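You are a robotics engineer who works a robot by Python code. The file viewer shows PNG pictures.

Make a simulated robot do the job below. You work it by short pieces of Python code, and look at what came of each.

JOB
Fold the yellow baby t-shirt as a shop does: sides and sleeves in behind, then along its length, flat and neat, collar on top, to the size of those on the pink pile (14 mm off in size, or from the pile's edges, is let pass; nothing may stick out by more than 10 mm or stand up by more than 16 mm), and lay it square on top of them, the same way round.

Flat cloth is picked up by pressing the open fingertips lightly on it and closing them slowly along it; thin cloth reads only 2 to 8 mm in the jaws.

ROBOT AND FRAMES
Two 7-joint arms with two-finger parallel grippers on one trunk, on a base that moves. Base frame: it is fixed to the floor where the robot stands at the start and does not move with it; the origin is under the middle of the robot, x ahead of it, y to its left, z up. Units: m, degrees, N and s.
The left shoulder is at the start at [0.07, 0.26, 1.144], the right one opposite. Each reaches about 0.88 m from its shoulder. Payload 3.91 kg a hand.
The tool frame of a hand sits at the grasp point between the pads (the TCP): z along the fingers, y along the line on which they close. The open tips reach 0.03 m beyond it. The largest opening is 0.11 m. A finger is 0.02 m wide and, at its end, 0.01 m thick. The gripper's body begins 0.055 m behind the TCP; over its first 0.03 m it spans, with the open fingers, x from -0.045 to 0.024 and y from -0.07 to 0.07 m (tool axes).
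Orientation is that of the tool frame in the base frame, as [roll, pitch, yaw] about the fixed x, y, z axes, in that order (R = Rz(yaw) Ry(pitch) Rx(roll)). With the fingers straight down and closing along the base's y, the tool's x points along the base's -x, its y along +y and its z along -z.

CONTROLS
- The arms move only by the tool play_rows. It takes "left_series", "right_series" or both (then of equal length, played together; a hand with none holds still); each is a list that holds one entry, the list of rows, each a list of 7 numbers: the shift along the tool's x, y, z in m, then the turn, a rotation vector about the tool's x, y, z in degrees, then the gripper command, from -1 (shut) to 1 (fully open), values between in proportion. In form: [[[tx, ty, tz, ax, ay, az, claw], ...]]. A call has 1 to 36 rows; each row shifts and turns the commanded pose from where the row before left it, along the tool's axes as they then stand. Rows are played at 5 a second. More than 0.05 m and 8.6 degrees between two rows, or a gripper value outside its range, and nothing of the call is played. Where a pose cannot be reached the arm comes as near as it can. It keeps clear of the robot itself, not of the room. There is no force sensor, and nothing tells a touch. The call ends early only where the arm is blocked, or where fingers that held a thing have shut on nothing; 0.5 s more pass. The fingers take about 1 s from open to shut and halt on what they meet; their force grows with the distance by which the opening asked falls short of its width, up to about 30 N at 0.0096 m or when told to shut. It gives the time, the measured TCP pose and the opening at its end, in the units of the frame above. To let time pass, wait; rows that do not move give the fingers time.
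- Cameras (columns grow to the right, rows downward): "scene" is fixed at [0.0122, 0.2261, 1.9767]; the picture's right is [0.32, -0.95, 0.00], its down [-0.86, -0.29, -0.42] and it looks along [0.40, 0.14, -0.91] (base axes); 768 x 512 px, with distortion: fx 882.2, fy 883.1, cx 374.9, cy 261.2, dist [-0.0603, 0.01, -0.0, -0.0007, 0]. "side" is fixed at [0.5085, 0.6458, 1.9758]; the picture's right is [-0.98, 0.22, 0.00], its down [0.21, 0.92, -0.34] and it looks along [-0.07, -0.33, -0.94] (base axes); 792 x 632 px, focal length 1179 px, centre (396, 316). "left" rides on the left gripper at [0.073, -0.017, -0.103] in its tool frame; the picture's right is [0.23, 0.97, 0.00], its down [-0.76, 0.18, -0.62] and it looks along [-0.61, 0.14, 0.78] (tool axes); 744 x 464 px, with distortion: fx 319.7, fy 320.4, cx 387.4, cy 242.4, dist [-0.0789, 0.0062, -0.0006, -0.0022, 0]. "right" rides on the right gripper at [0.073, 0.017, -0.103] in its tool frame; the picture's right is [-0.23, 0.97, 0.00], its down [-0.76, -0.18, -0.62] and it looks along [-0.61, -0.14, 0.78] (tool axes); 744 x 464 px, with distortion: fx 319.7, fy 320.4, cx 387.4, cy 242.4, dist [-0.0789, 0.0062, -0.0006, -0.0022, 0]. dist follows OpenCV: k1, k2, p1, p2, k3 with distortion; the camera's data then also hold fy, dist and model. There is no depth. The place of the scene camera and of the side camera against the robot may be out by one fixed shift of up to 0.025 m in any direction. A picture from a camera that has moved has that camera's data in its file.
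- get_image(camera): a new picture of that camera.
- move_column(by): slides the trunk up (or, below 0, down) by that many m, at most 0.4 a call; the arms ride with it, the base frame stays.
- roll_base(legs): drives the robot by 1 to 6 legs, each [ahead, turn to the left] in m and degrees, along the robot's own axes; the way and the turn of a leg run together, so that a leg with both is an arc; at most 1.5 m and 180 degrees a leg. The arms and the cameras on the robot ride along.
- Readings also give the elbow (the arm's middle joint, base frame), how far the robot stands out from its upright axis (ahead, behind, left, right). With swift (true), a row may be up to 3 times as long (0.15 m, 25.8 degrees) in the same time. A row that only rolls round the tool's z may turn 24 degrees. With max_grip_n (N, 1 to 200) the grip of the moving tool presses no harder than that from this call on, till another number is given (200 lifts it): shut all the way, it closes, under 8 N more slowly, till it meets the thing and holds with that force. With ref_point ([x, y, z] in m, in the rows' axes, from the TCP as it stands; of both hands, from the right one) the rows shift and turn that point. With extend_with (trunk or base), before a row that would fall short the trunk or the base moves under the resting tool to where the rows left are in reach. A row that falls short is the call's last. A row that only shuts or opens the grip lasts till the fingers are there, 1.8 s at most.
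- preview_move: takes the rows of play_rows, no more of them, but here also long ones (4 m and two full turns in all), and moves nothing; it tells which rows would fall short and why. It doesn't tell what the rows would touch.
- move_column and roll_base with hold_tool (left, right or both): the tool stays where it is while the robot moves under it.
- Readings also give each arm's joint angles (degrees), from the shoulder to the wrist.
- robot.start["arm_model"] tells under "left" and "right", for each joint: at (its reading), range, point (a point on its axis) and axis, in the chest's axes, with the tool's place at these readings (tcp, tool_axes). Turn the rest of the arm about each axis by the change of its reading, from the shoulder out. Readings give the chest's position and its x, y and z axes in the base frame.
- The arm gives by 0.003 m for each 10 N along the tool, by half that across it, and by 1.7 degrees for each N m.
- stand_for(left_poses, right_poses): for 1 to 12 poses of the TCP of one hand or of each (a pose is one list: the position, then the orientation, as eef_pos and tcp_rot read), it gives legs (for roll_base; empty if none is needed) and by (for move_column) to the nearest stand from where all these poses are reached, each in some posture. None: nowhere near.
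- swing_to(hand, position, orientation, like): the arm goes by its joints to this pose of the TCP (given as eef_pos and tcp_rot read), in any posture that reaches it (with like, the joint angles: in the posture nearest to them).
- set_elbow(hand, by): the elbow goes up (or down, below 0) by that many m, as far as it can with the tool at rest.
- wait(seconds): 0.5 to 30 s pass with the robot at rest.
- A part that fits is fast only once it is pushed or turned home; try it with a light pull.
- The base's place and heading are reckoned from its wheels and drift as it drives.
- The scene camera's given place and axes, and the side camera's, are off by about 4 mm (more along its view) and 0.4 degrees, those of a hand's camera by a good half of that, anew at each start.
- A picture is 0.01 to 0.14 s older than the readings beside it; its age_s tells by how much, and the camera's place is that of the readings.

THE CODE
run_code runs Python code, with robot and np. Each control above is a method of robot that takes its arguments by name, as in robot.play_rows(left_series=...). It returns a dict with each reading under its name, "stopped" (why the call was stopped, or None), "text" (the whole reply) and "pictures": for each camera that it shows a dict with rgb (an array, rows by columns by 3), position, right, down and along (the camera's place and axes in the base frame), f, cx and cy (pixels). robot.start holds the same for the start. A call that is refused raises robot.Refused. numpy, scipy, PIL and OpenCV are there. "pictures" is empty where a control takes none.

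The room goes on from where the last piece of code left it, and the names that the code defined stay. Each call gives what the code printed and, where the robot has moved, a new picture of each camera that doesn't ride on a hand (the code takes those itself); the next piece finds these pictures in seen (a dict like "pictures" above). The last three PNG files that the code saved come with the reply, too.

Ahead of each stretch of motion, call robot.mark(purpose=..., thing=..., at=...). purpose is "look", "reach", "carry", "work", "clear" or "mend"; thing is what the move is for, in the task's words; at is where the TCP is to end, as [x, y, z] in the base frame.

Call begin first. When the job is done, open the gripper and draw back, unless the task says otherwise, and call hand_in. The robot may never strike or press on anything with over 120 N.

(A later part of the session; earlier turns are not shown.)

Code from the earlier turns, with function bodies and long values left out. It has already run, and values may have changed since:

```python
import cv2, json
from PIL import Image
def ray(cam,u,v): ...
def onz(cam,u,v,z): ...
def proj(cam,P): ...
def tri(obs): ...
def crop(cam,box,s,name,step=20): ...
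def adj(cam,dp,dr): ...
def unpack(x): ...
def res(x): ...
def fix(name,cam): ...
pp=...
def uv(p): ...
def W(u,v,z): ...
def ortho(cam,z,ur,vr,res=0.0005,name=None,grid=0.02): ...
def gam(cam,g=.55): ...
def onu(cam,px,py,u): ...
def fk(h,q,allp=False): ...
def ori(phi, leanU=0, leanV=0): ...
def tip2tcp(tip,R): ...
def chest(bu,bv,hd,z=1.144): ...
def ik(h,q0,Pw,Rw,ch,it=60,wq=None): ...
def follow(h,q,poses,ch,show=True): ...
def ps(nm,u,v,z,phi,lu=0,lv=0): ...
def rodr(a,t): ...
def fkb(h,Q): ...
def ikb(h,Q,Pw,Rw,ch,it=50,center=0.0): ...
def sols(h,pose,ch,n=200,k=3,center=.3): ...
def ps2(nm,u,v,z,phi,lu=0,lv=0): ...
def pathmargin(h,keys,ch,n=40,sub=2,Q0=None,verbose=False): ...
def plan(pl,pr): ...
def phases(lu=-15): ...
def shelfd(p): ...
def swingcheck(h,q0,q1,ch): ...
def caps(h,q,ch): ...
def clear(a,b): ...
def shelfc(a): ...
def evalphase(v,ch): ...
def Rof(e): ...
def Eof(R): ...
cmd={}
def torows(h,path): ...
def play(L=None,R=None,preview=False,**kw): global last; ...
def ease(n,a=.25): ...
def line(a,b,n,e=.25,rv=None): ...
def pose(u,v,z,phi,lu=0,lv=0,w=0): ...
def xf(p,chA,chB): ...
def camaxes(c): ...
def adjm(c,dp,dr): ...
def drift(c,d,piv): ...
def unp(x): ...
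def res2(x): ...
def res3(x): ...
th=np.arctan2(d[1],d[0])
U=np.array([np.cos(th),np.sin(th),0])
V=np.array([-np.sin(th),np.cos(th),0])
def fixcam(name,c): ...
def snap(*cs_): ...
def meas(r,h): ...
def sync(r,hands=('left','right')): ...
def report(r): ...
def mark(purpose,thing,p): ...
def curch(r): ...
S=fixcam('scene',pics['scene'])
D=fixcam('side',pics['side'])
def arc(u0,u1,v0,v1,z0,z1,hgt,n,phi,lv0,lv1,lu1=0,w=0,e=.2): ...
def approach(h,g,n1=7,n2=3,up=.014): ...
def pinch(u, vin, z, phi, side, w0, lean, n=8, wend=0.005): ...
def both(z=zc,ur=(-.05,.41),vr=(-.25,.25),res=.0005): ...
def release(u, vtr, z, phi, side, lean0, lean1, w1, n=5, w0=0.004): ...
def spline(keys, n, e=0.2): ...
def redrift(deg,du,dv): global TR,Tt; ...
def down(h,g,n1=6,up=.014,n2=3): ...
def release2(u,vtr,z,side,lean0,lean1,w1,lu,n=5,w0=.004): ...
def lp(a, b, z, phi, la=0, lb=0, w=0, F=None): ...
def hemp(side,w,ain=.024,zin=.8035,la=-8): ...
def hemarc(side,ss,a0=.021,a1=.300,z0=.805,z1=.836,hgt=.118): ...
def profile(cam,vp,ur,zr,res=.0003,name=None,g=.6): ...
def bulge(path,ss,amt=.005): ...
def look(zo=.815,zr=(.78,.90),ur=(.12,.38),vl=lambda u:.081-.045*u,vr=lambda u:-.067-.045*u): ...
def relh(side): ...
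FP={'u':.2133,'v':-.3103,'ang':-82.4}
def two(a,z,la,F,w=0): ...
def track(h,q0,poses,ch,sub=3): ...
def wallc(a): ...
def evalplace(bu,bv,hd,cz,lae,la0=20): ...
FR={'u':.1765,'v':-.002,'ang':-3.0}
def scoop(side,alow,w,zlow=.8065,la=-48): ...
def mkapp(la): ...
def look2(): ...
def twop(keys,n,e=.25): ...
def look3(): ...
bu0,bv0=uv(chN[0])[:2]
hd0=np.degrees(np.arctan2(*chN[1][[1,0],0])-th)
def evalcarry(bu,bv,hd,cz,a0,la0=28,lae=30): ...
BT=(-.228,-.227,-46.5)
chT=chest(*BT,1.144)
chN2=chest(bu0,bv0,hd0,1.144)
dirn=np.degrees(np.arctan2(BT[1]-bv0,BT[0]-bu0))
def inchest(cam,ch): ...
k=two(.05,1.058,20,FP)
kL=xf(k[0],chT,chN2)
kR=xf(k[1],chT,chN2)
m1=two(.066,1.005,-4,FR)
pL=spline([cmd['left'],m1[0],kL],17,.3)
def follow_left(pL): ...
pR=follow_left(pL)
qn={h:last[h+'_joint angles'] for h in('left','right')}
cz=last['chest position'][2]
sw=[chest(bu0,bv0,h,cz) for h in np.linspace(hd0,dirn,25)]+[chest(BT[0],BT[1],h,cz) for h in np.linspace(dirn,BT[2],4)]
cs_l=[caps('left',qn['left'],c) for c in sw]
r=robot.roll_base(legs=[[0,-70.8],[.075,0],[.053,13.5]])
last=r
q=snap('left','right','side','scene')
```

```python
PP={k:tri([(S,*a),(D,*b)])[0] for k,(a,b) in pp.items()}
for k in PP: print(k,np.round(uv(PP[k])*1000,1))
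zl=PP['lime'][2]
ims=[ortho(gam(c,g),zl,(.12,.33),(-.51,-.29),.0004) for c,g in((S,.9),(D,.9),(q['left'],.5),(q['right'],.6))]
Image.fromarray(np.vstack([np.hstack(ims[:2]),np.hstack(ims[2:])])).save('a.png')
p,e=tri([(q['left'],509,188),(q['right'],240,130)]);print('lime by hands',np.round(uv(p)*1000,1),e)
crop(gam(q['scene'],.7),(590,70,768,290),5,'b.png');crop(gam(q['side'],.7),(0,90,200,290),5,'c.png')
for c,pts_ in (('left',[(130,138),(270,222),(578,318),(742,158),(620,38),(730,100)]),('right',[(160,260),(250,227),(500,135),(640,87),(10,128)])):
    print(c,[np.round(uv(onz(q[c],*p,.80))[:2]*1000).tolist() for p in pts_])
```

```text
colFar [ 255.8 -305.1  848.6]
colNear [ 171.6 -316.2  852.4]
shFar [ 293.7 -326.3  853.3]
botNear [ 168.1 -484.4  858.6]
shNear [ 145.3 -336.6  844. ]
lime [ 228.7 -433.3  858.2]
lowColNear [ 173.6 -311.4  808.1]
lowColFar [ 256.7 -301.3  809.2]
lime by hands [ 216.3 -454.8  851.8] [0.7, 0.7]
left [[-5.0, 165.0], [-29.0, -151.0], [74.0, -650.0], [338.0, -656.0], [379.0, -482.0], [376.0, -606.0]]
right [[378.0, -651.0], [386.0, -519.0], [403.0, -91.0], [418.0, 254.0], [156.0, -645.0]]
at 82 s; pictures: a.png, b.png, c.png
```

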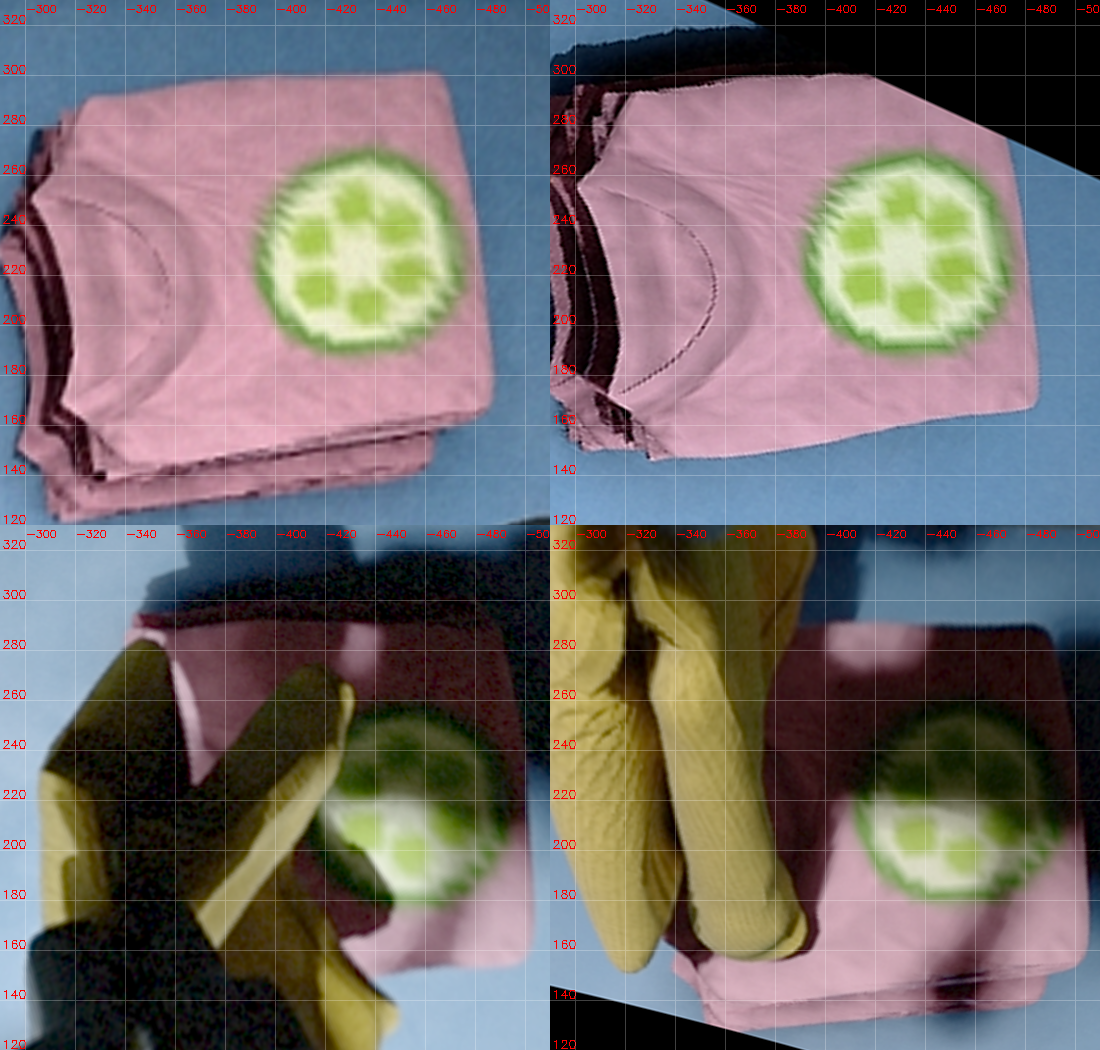

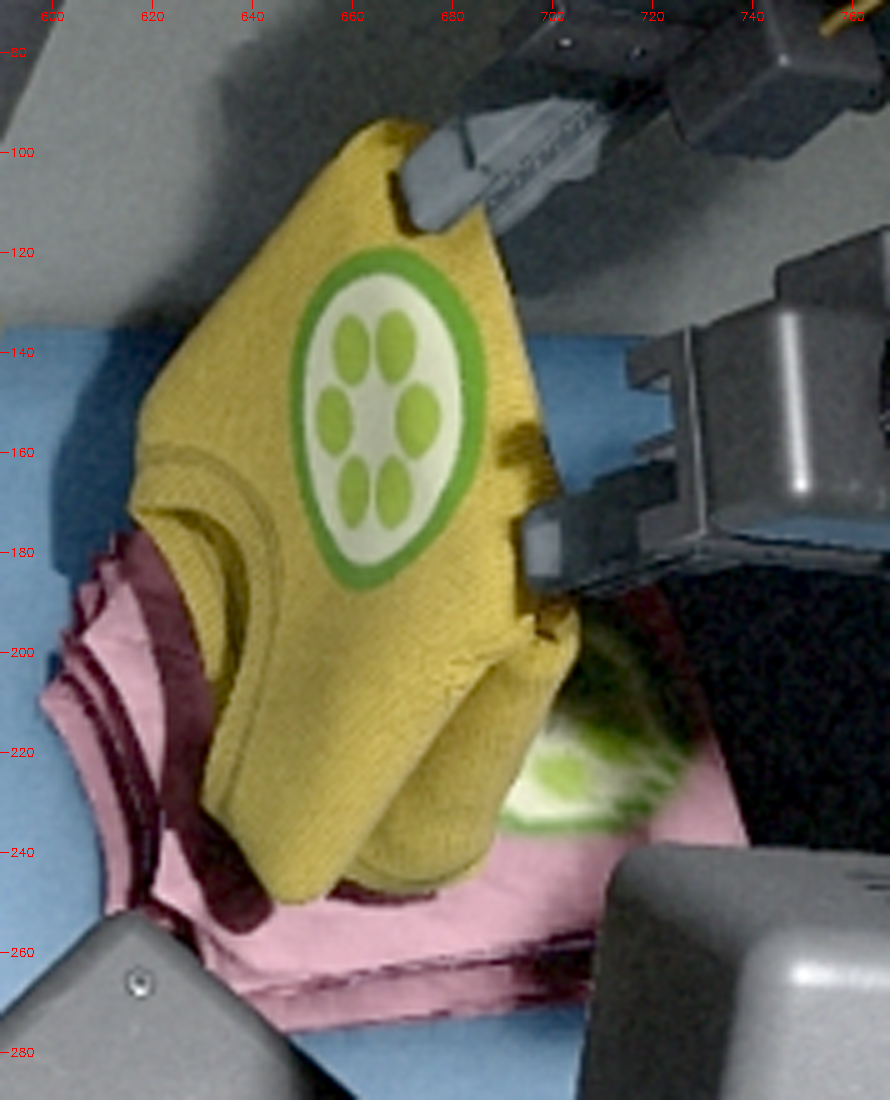

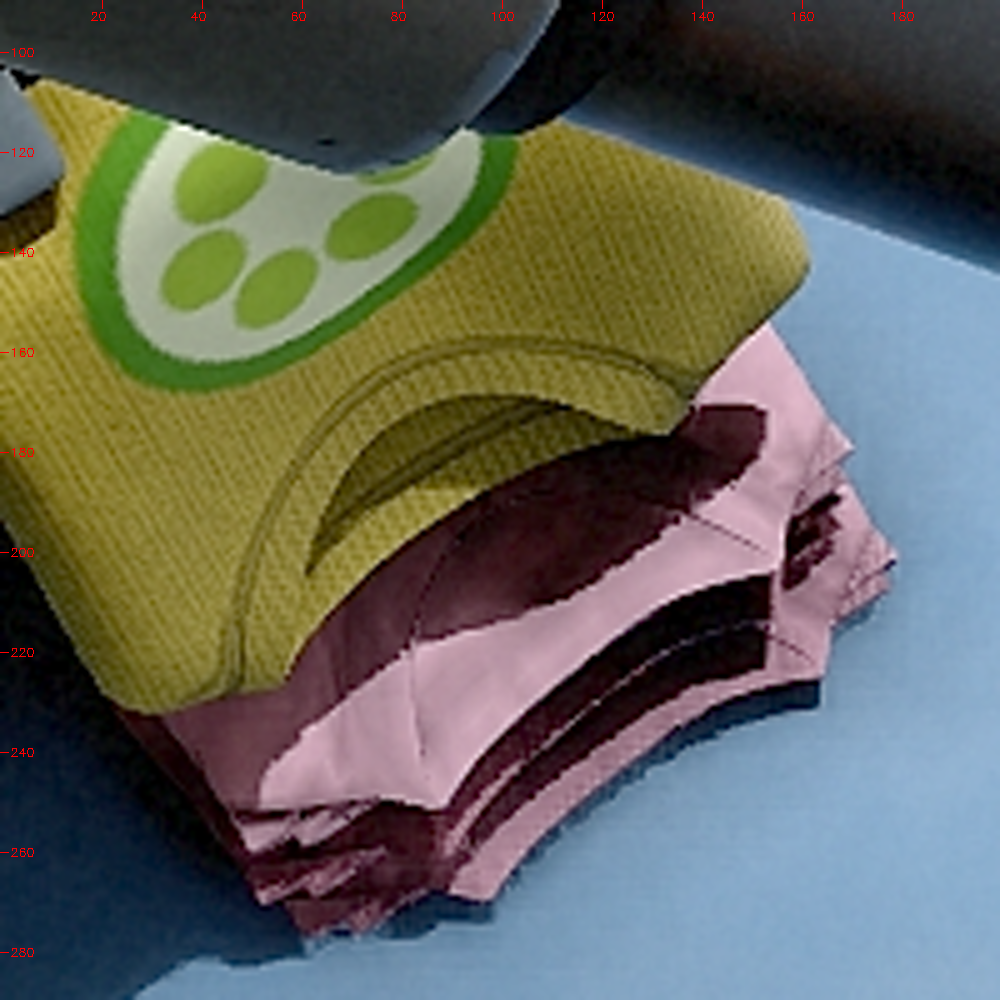

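```python
redrift(1.9,.0035,.005);report(last)
q=snap('left','right','side','scene')
mid=(PP['colFar']+PP['colNear'])/2;FP={'u':uv(mid)[0],'v':uv(mid)[1],'ang':-82.4}
def ab(p,F=None):
    F=F or FP;t=np.radians(F['ang']);x=uv(p);d=x[:2]-[F['u'],F['v']]
    return np.round(np.array([d[0]*np.cos(t)+d[1]*np.sin(t),-d[0]*np.sin(t)+d[1]*np.cos(t),x[2]])*1000,1)
for k in PP: print('pile',k,ab(PP[k]))
for h in('left','right'):
    Pm,Rm=meas(last,h);print(h,ab(Pm+.03*Rm[:,2]),'in scene',proj(q['scene'],Pm+.03*Rm[:,2]))
for nm,o in dict(colFar=[('scene',615.5,171.5),('side',57,227)],colNear=[('scene',630,230.5),('side',134,176)],shNear=[('scene',647,249),('side',160,140),('right',356,17)],shFar=[('scene',617,152),('side',24,231),('left',442,83)],
   hemNear=[('right',287,52),('left',461,252)],hemFar=[('left',507,132),('right',344,212)],limetop=[('scene',650,160),('side',65,160)]).items():
    p,e=tri([(q[c],x,y) for c,x,y in o]);print(nm,ab(p),e)
def orthoF(cam,z,ar,br,res=.0004,F=None,g=.7):
    F=F or FP;t=np.radians(F['ang']);A=np.cos(t)*U+np.sin(t)*V;B=-np.sin(t)*U+np.cos(t)*V
    As=np.arange(ar[0],ar[1],res);Bs=np.arange(br[1],br[0],-res);AA,BB=np.meshgrid(As,Bs)
    m=proj(cam,W(F['u'],F['v'],z)+AA.reshape(-1,1)*A+BB.reshape(-1,1)*B).reshape(len(Bs),len(As),2).astype(np.float32)
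    im=cv2.remap(gam(cam,g)['rgb'],m[...,0],m[...,1],cv2.INTER_CUBIC);ov=im.copy()
    for a in np.arange(np.ceil(ar[0]/.02),ar[1]/.02)*.02:
        X=int(round((a-ar[0])/res));cv2.line(ov,(X,0),(X,len(Bs)),(255,255,255),1);cv2.putText(im,'%d'%round(a*1000),(X+1,12),0,.4,(255,0,0),1)
    for b in np.arange(np.ceil(br[0]/.02),br[1]/.02)*.02:
        Y=int(round((br[1]-b)/res));cv2.line(ov,(0,Y),(len(As),Y),(255,255,255),1);cv2.putText(im,'%d'%round(b*1000),(1,Y-2),0,.4,(255,0,0),1)
    return cv2.addWeighted(im,.75,ov,.25,0)
ims=[orthoF(c,.853,(-.03,.21),(-.105,.105),g=g) for c,g in((S,.9),(D,.9),(q['left'],.5),(q['right'],.6))]
Image.fromarray(np.vstack([np.hstack(ims[:2]),np.hstack(ims[2:])])).save('a.png')
```

```text
t 80.8 stopped None chest z 1.1438
left tip [ 265.7 -349.4 1057.4] off [0. 0. 0.] ang [0. 0. 0.] open 0.0044 q [140.8, 18.5, -133.7, 108.9, -75.1, 49.2, 32.1] el [ 0.25 -0.21  1.41]
right tip [ 164.3 -363.1 1058.3] off [0. 0. 0.] ang [0. 0. 0.] open 0.0034 q [119.1, -6.5, -89.1, 98.0, -54.1, 22.3, 158.2] el [-0.09 -0.64  1.33]
pile colFar [  0.1  42.5 848.6]
pile colNear [ -0.1 -42.5 852.4]
pile shFar [ 26.1  77.3 853.3]
pile botNear [166.2 -68.1 858.6]
pile shNear [ 16.6 -71.2 844. ]
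pile lime [123.6  -1.3 858.2]
pile lowColNear [ -4.6 -39.8 808.1]
pile lowColFar [ -3.6  43.9 809.2]
left [  45.3   46.5 1057.4] in scene [[679.22825475 109.59015538]]
right [  45.5  -55.9 1058.3] in scene [[702.26181099 179.67373858]]
colFar [  6.2  53.4 907. ] [4.5, 4.5]
colNear [  6.3 -37.8 903.2] [5.3, 5.3]
shNear [  7.5 -79.5 933.1] [3.9, 6.2, 3.0]
shFar [ 25.2  82.7 901.3] [11.7, 5.1, 7.2]
hemNear [ 77.7 -66.5 909.9] [24.3, 24.3]
hemFar [ 81.7  67.1 944.6] [11.7, 11.7]
limetop [ 16.8  14.7 993.5] [0.5, 0.5]
at 83 s; pictures: a.png
```

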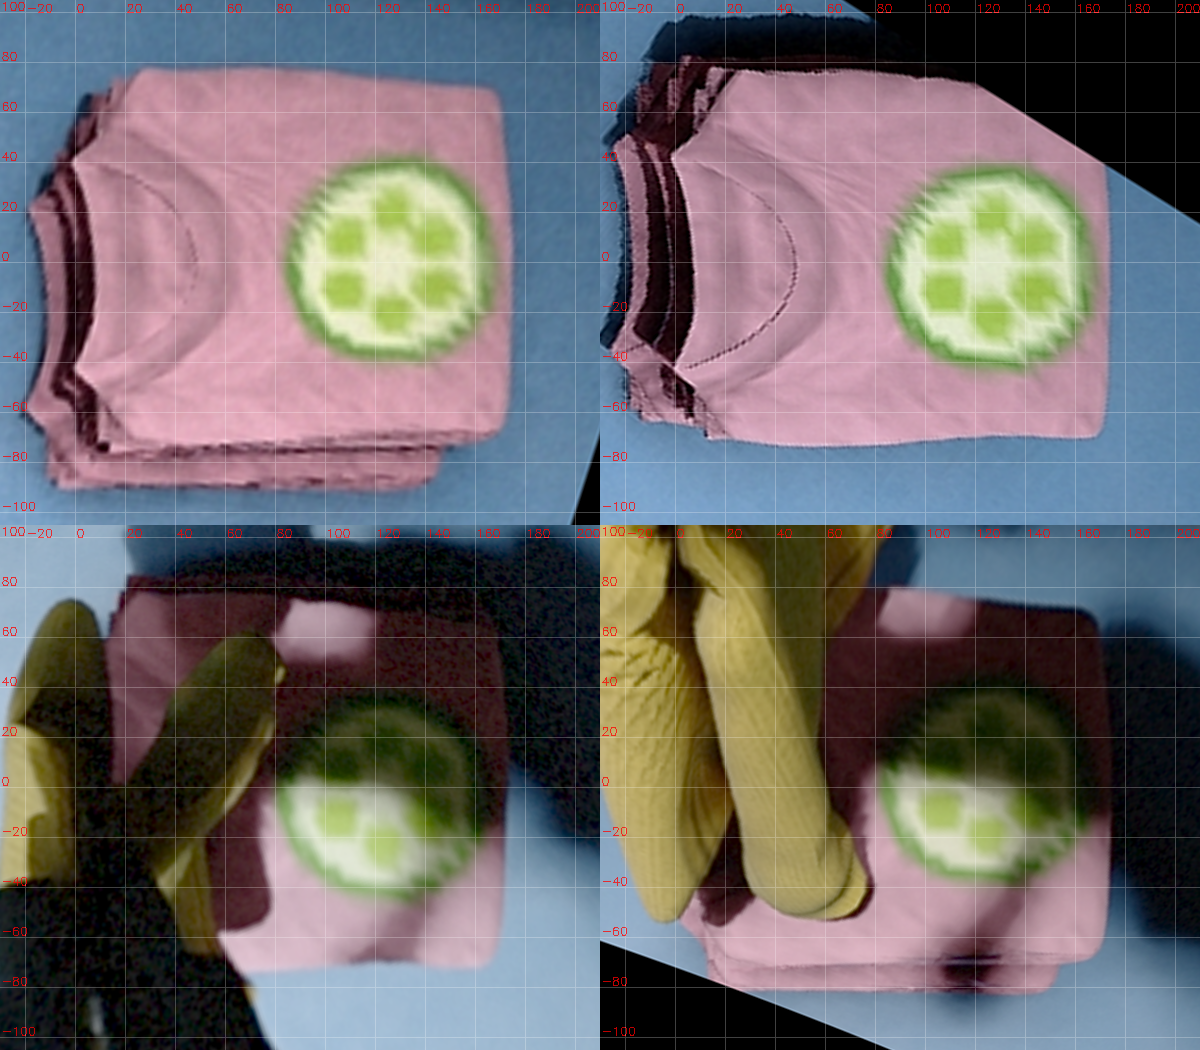

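```python
def twop(keys,n,e=.25):
    pL=spline([cmd['left']]+[two(*k)[0] for k in keys],n,e);pR=spline([cmd['right']]+[two(*k)[1] for k in keys],n,e)
    return pL,pR
pL,pR=twop([(-.015,1.05,26,FP),(-.048,1.02,29,FP),(-.05,.98,30,FP)],11,.3)
sv=dict(cmd);cmd['left'],cmd['right']=pL[-1],pR[-1]
dL,dR=twop([(.02,.973,30,FP),(.075,.945,30,FP),(.118,.913,30,FP),(.148,.893,30,FP)],18)
cmd.update(sv)
r=play(pL+dL,pR+dR,preview=True)
chN=curch(last);qn={h:last[h+'_joint angles'] for h in('left','right')}
tl=track('left',qn['left'],pL+dL,chN,1);print([round(1000*wallc(caps('left',x[0],chN))) for x in tl])
print('camera u',[round(1000*uv(p[0]+p[1]@[.095,-.017,-.103])[0]) for p in (pL[-1],dL[-1])])
if 'every row' in r['text']:
    mark('carry','folded yellow t-shirt, onto the pink pile',dR[-1])
    play(pL,pR);q=snap('left','right','side','scene')
    crop(gam(q['left'],.55),(280,0,620,300),3,'a.png');crop(gam(q['right'],.6),(160,0,500,300),3,'b.png');crop(gam(q['scene'],.7),(520,90,768,300),4,'c.png')
```

```text
every row is in reach
[27, 27, 28, 30, 31, 33, 34, 35, 35, 34, 34, 34, 33, 32, 30, 28, 26, 24, 22, 20, 18, 16, 14, 13, 11, 10, 9, 8, 8]
camera u [351, 377]
t 85.6 stopped None chest z 1.1438
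left tip [ 255.5 -253.9  980. ] off [0.8 1.  0. ] ang [-0.2 -0.2 -0.1] open 0.0044 q [133.9, 25.2, -136.3, 125.4, -73.4, 40.4, 41.7] el [ 0.3  -0.19  1.37]
right tip [ 152.  -267.7  979.3] off [ 0.5  0.9 -0.6] ang [-0.1  0.2 -0.1] open 0.0032 q [106.5, -13.8, -90.5, 102.4, -47.5, 8.6, 165.4] el [-0.04 -0.62  1.25]
at 87 s; pictures: scene, side, a.png, b.png, c.png
```

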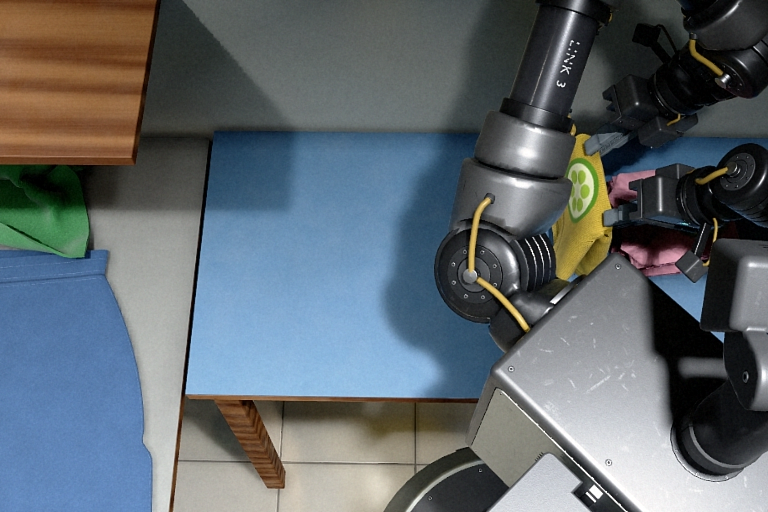

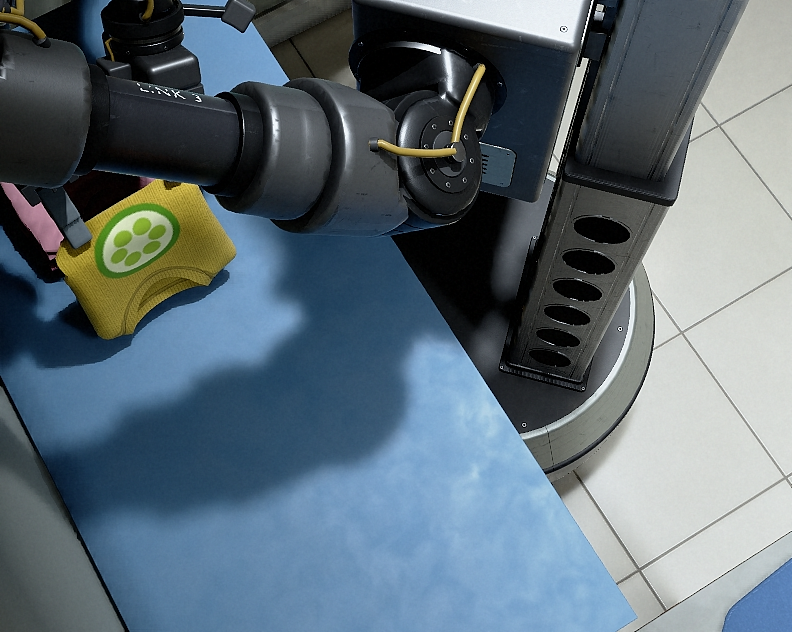

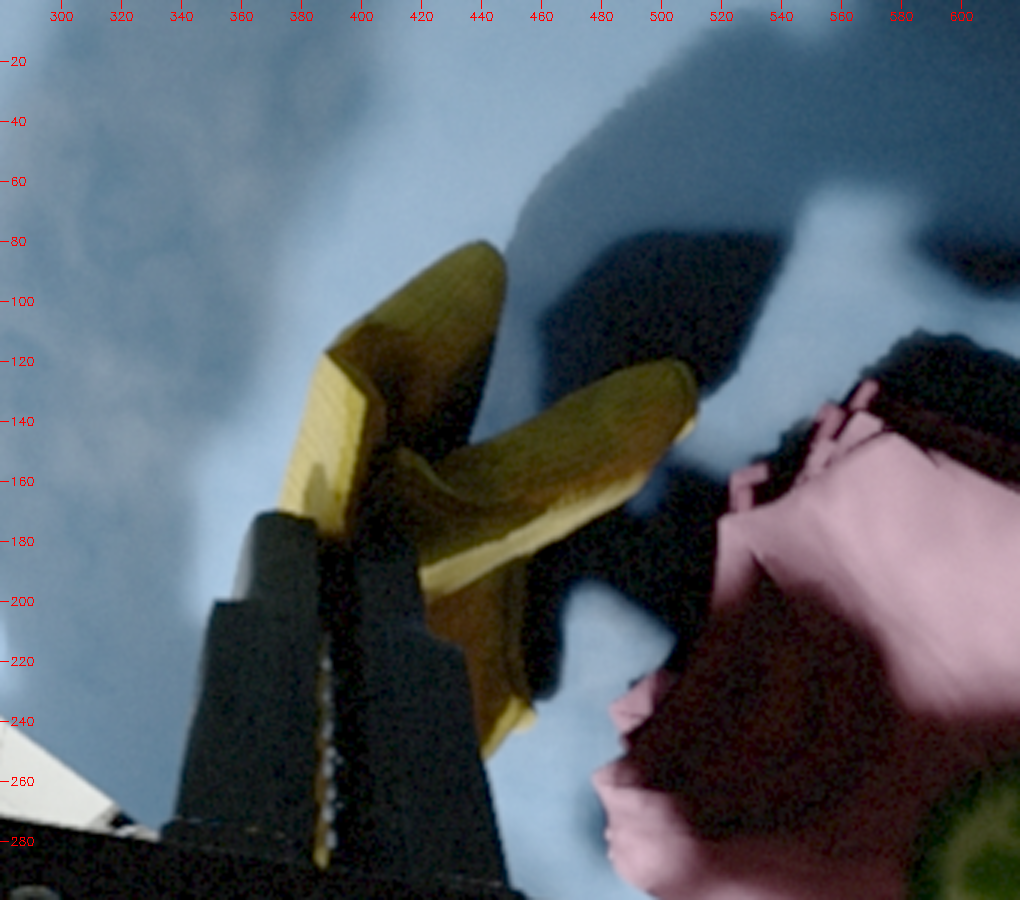

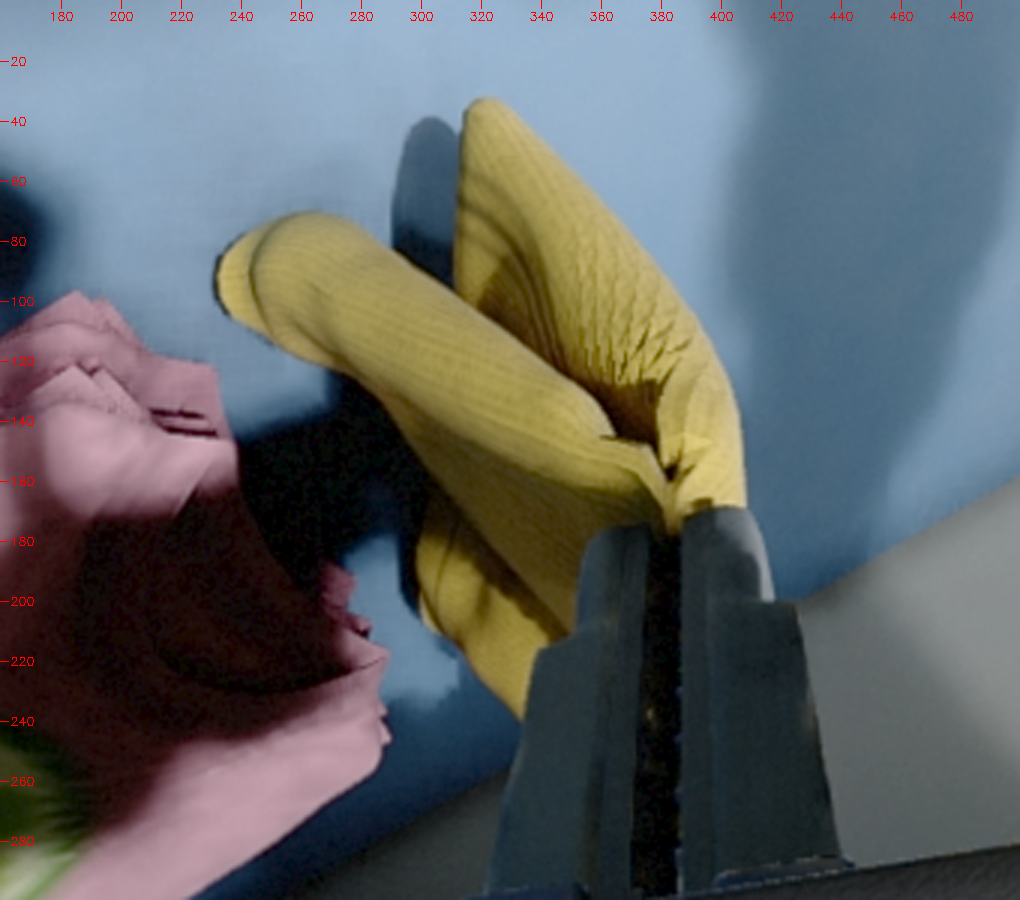

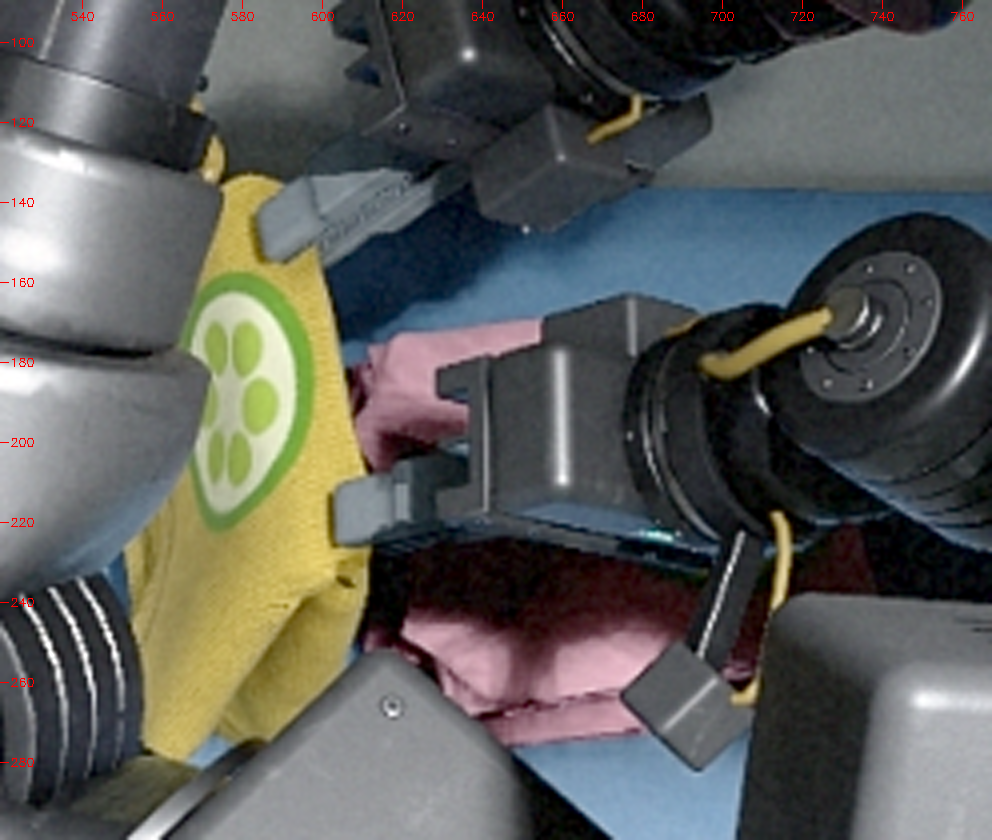

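```python
def onb(cam,px,py,b):
    o,w=ray(cam,px,py);x0=ab(o)[1]/1000;x1=ab(o+w)[1]/1000;return ab(o+w*(b-x0)/(x1-x0))
print('hem far',onb(q['left'],511,140,.066),'hem near',onb(q['right'],232,92,-.068),'sh far',onb(q['left'],441,80,.077),'sh near',onb(q['right'],321,32,-.073))
dL,dR=twop([(.015,.974,30,FP),(.055,.957,30,FP),(.09,.934,30,FP)],15)
r=play(dL,dR,preview=True)
def look4():
    q=snap('left','right','side','scene')
    crop(gam(q['left'],.55),(180,0,560,300),3,'a.png');crop(gam(q['right'],.6),(220,0,600,300),3,'b.png')
    a=cv2.resize(gam(q['scene'],.7)['rgb'][110:310,548:768],None,fx=3.5,fy=3.5,interpolation=cv2.INTER_CUBIC);b=cv2.resize(gam(q['side'],.7)['rgb'][60:340,0:260],None,fx=2.5,fy=2.5,interpolation=cv2.INTER_CUBIC)
    Image.fromarray(np.hstack([a,b])).save('c.png');return q
if 'every row' in r['text']:
    play(dL,dR);q=look4()
```

```text
hem far [-16.9  66.  864.6] hem near [-20.7 -68.  837.6] sh far [-110.1   77.   775.6] sh near [-95.6 -73.  835.3]
every row is in reach
t 89.9 stopped None chest z 1.1436
left tip [ 273.6 -392.6  934.4] off [0.3 1.  0.4] ang [-0.2 -0.2 -0.2] open 0.0044 q [121.3, 6.6, -139.3, 94.4, -73.2, 45.9, 30.4] el [ 0.26 -0.32  1.32]
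right tip [ 170.3 -407.   933.7] off [ 0.3  0.3 -0.2] ang [-0.1  0.2 -0.1] open 0.0032 q [101.0, 0.2, -98.2, 98.1, -45.7, 15.4, 146.7] el [-0.09 -0.7   1.21]
at 90 s; pictures: scene, side, a.png, b.png, c.png
```

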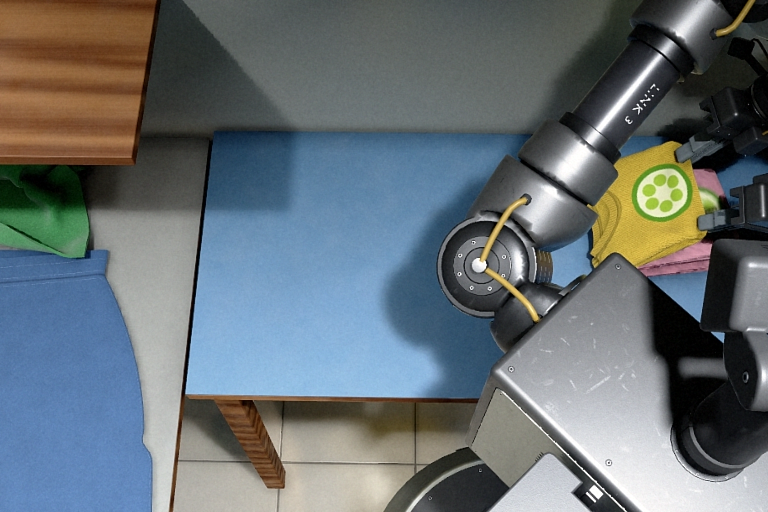

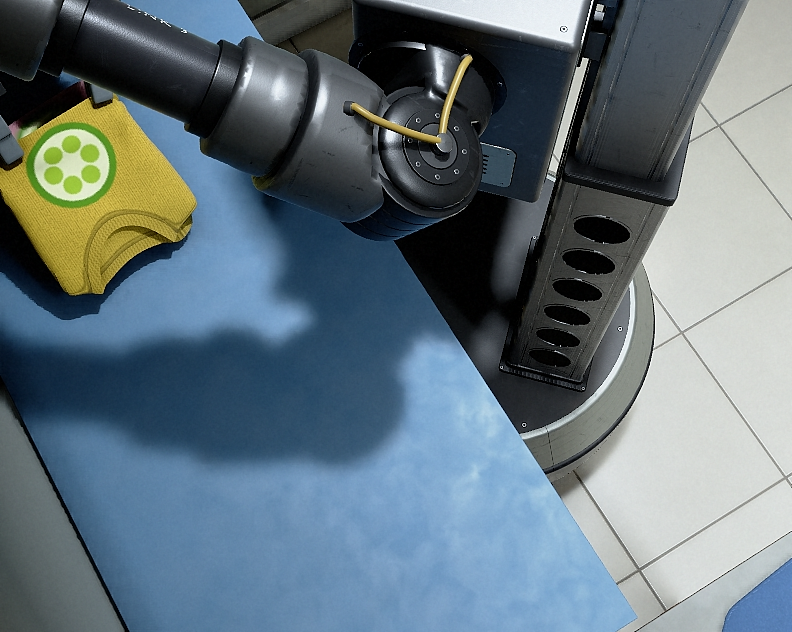

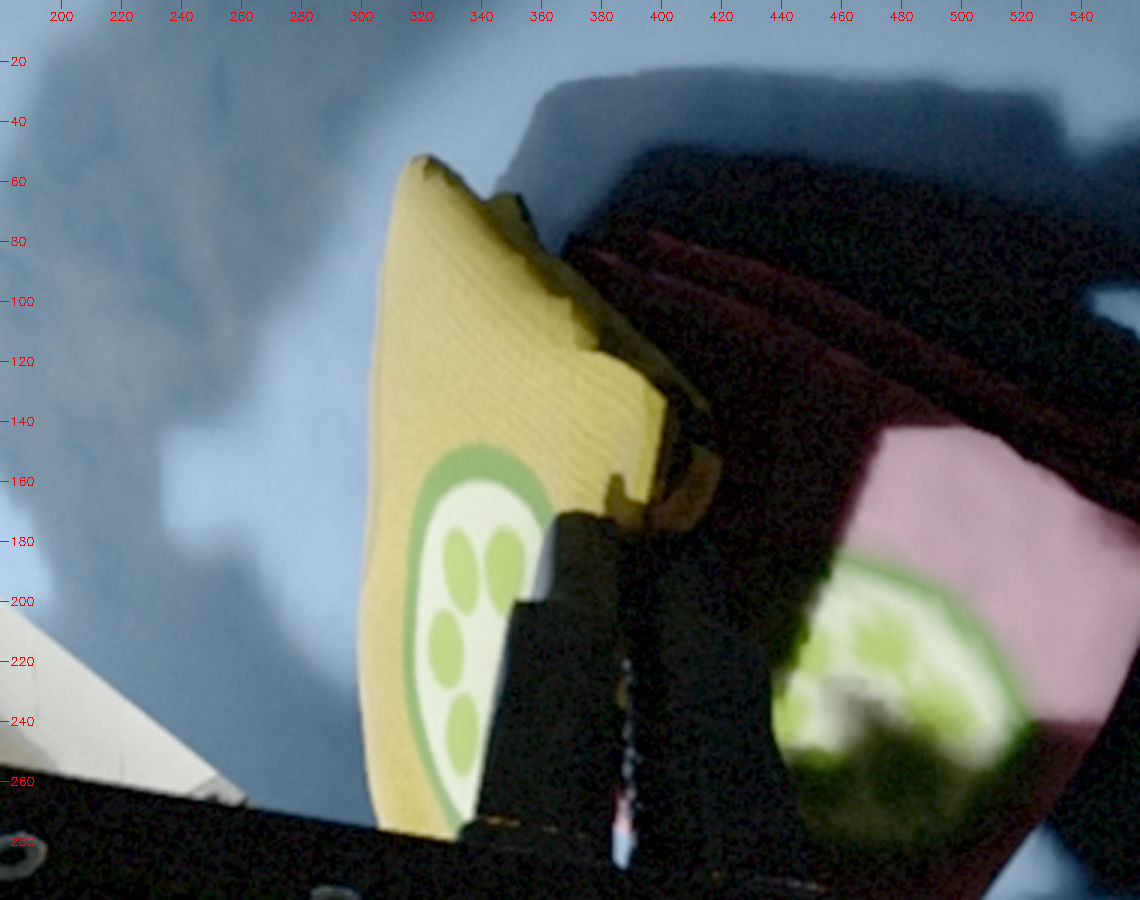

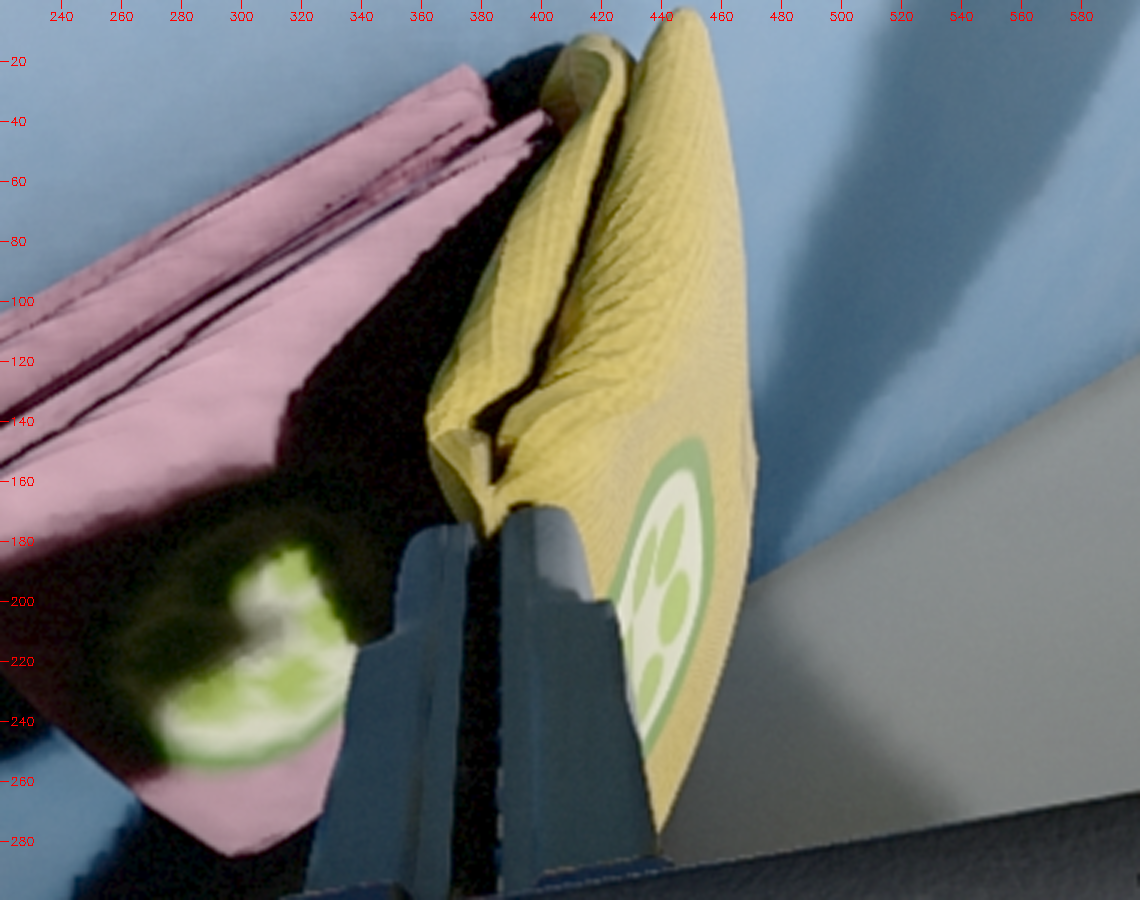

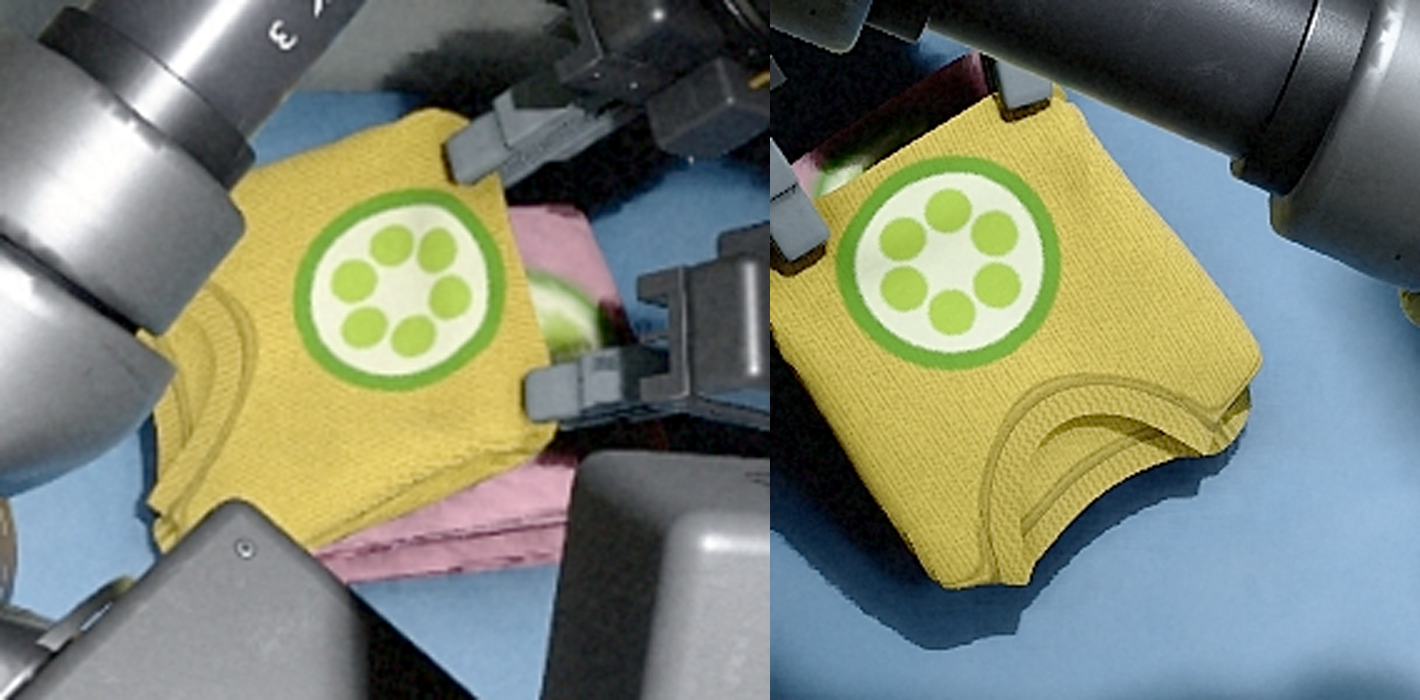

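```python
dL,dR=twop([(.12,.912,30,FP),(.148,.892,30,FP)],9)
r=play(dL,dR,preview=True)
def look5(z=.875):
    q=snap('left','right','side','scene')
    crop(gam(q['left'],.55),(130,0,560,300),3,'a.png');crop(gam(q['right'],.6),(220,0,650,300),3,'b.png')
    Image.fromarray(np.hstack([orthoF(q[c],z,(-.04,.22),(-.11,.11),.0004,g=.8) for c in('scene','side')])).save('c.png');return q
if 'every row' in r['text']:
    play(dL,dR);q=look5()
```

```text
every row is in reach
t 92.3 stopped None chest z 1.1433
left tip [ 281.2 -450.1  892.5] off [0.3 1.  0.5] ang [-0.2 -0.2 -0.2] open 0.0044 q [113.4, -2.8, -144.8, 76.8, -72.7, 50.4, 23.7] el [ 0.23 -0.38  1.27]
right tip [ 177.6 -463.9  891.7] off [-0.   1.  -0.2] ang [-0.1  0.2 -0.1] open 0.0032 q [97.9, 3.8, -103.8, 92.7, -43.0, 18.4, 137.5] el [-0.1  -0.72  1.19]
at 92 s; pictures: scene, side, a.png, b.png, c.png
```

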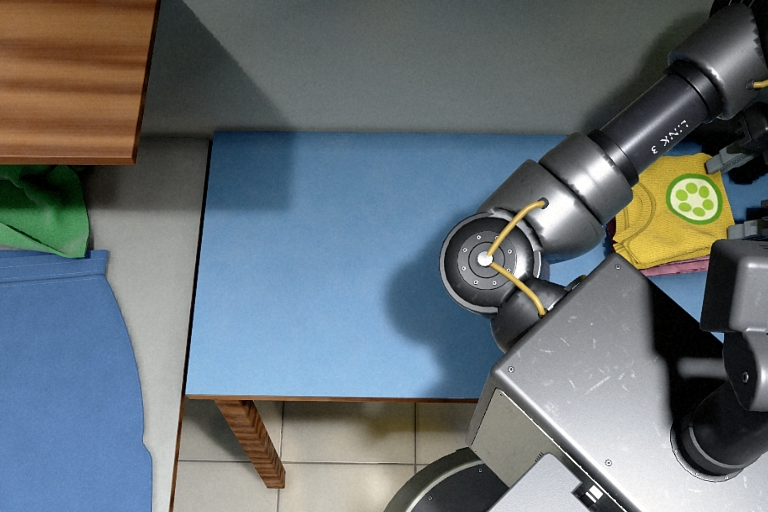

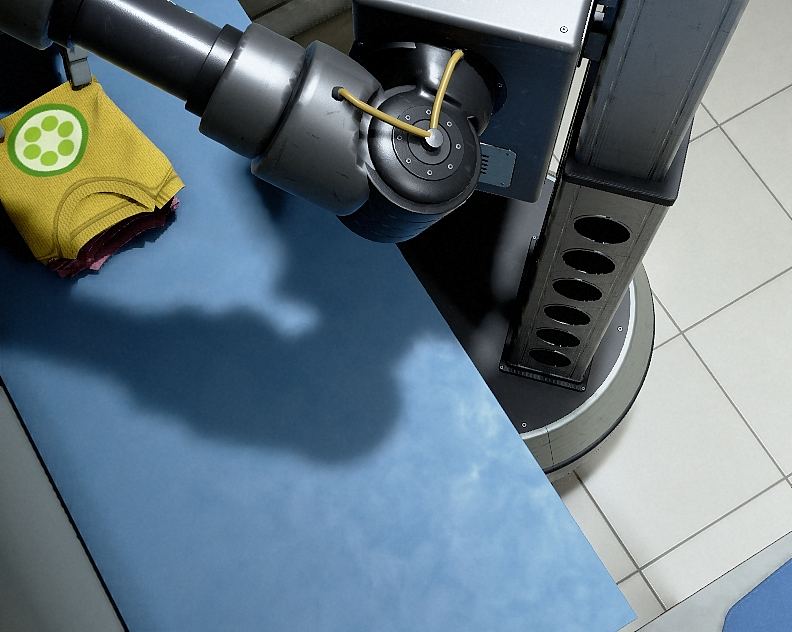

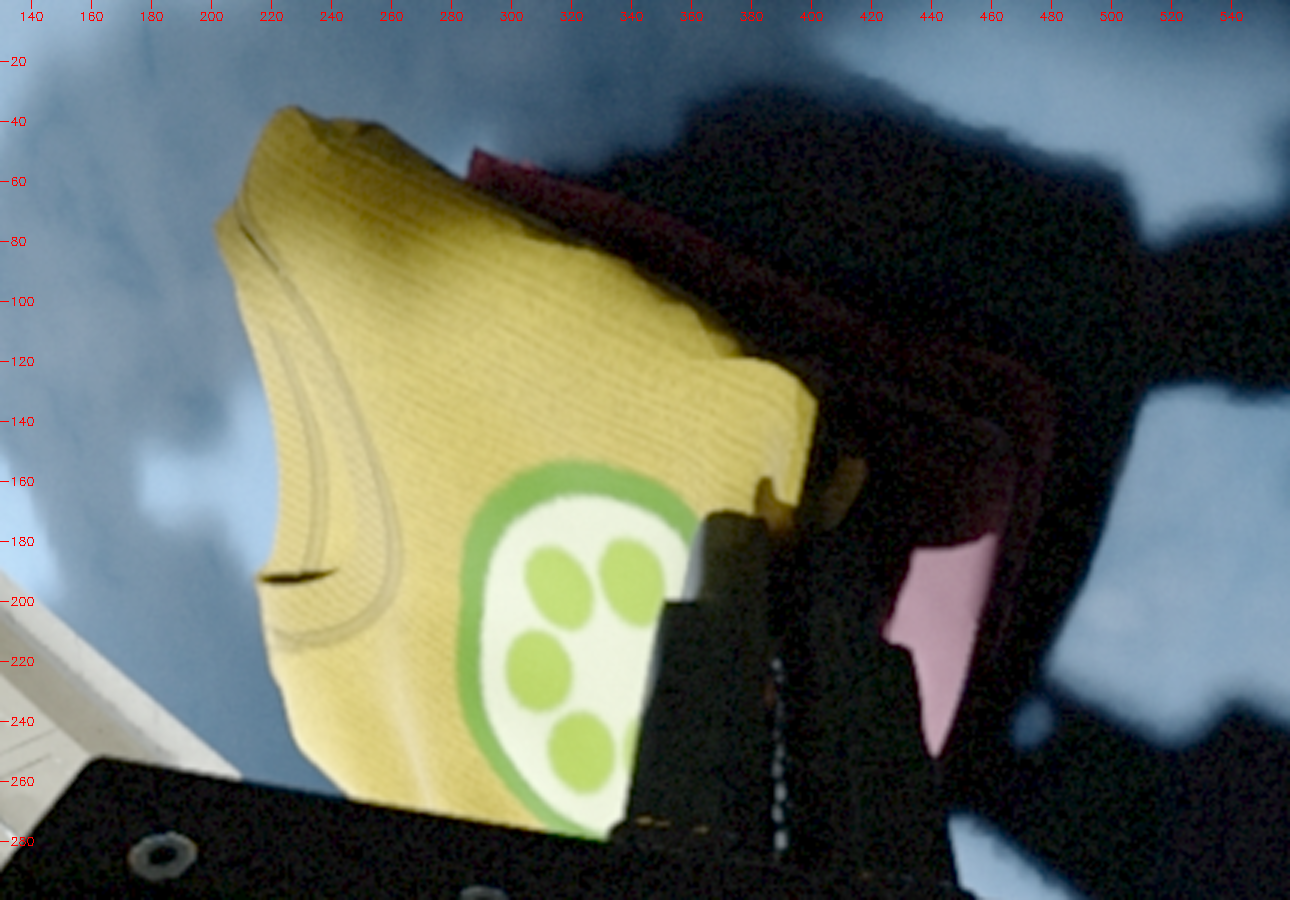

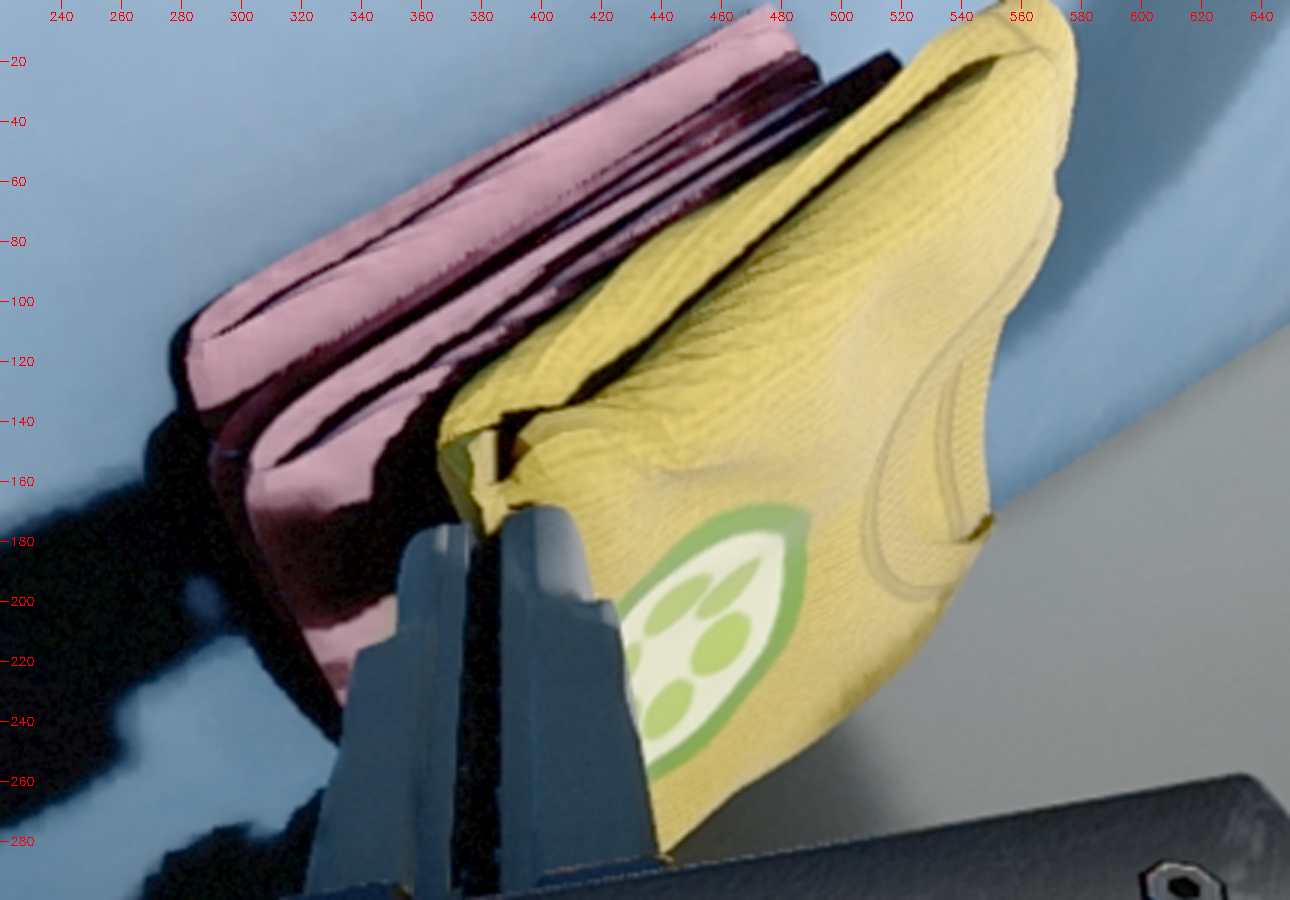

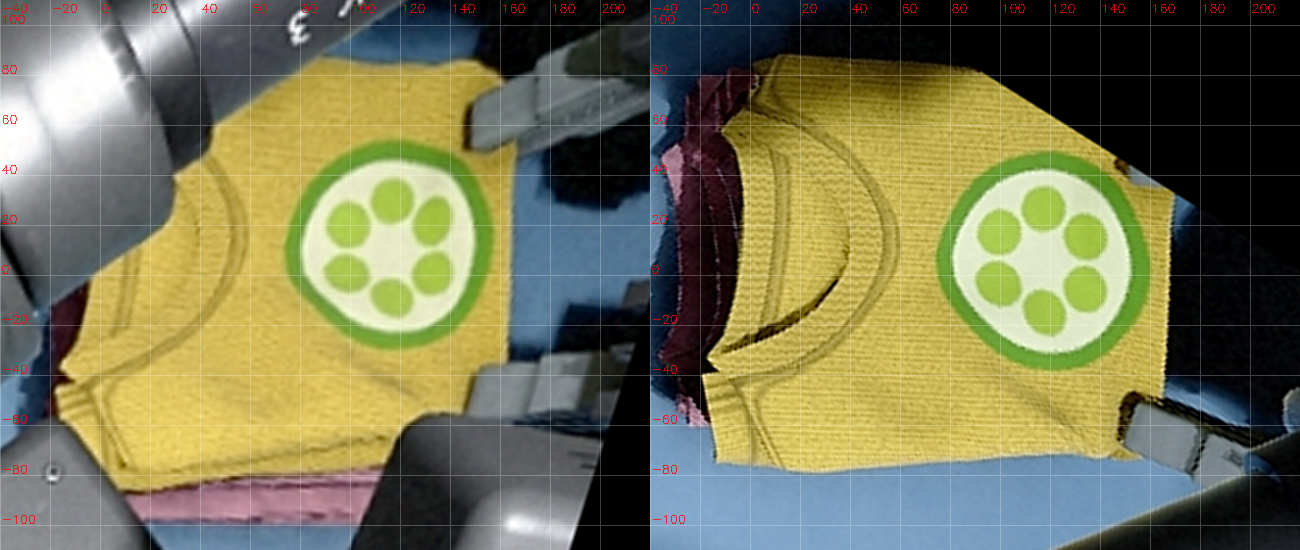

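```python
crop(gam(q['side'],.6),(0,60,200,290),5,'a.png',10);crop(gam(q['scene'],.6),(595,135,755,285),7,'b.png',10)
crop(gam(q['left'],.35),(190,10,500,220),4,'c.png')
```

```text
at 92 s; pictures: a.png, b.png, c.png
```

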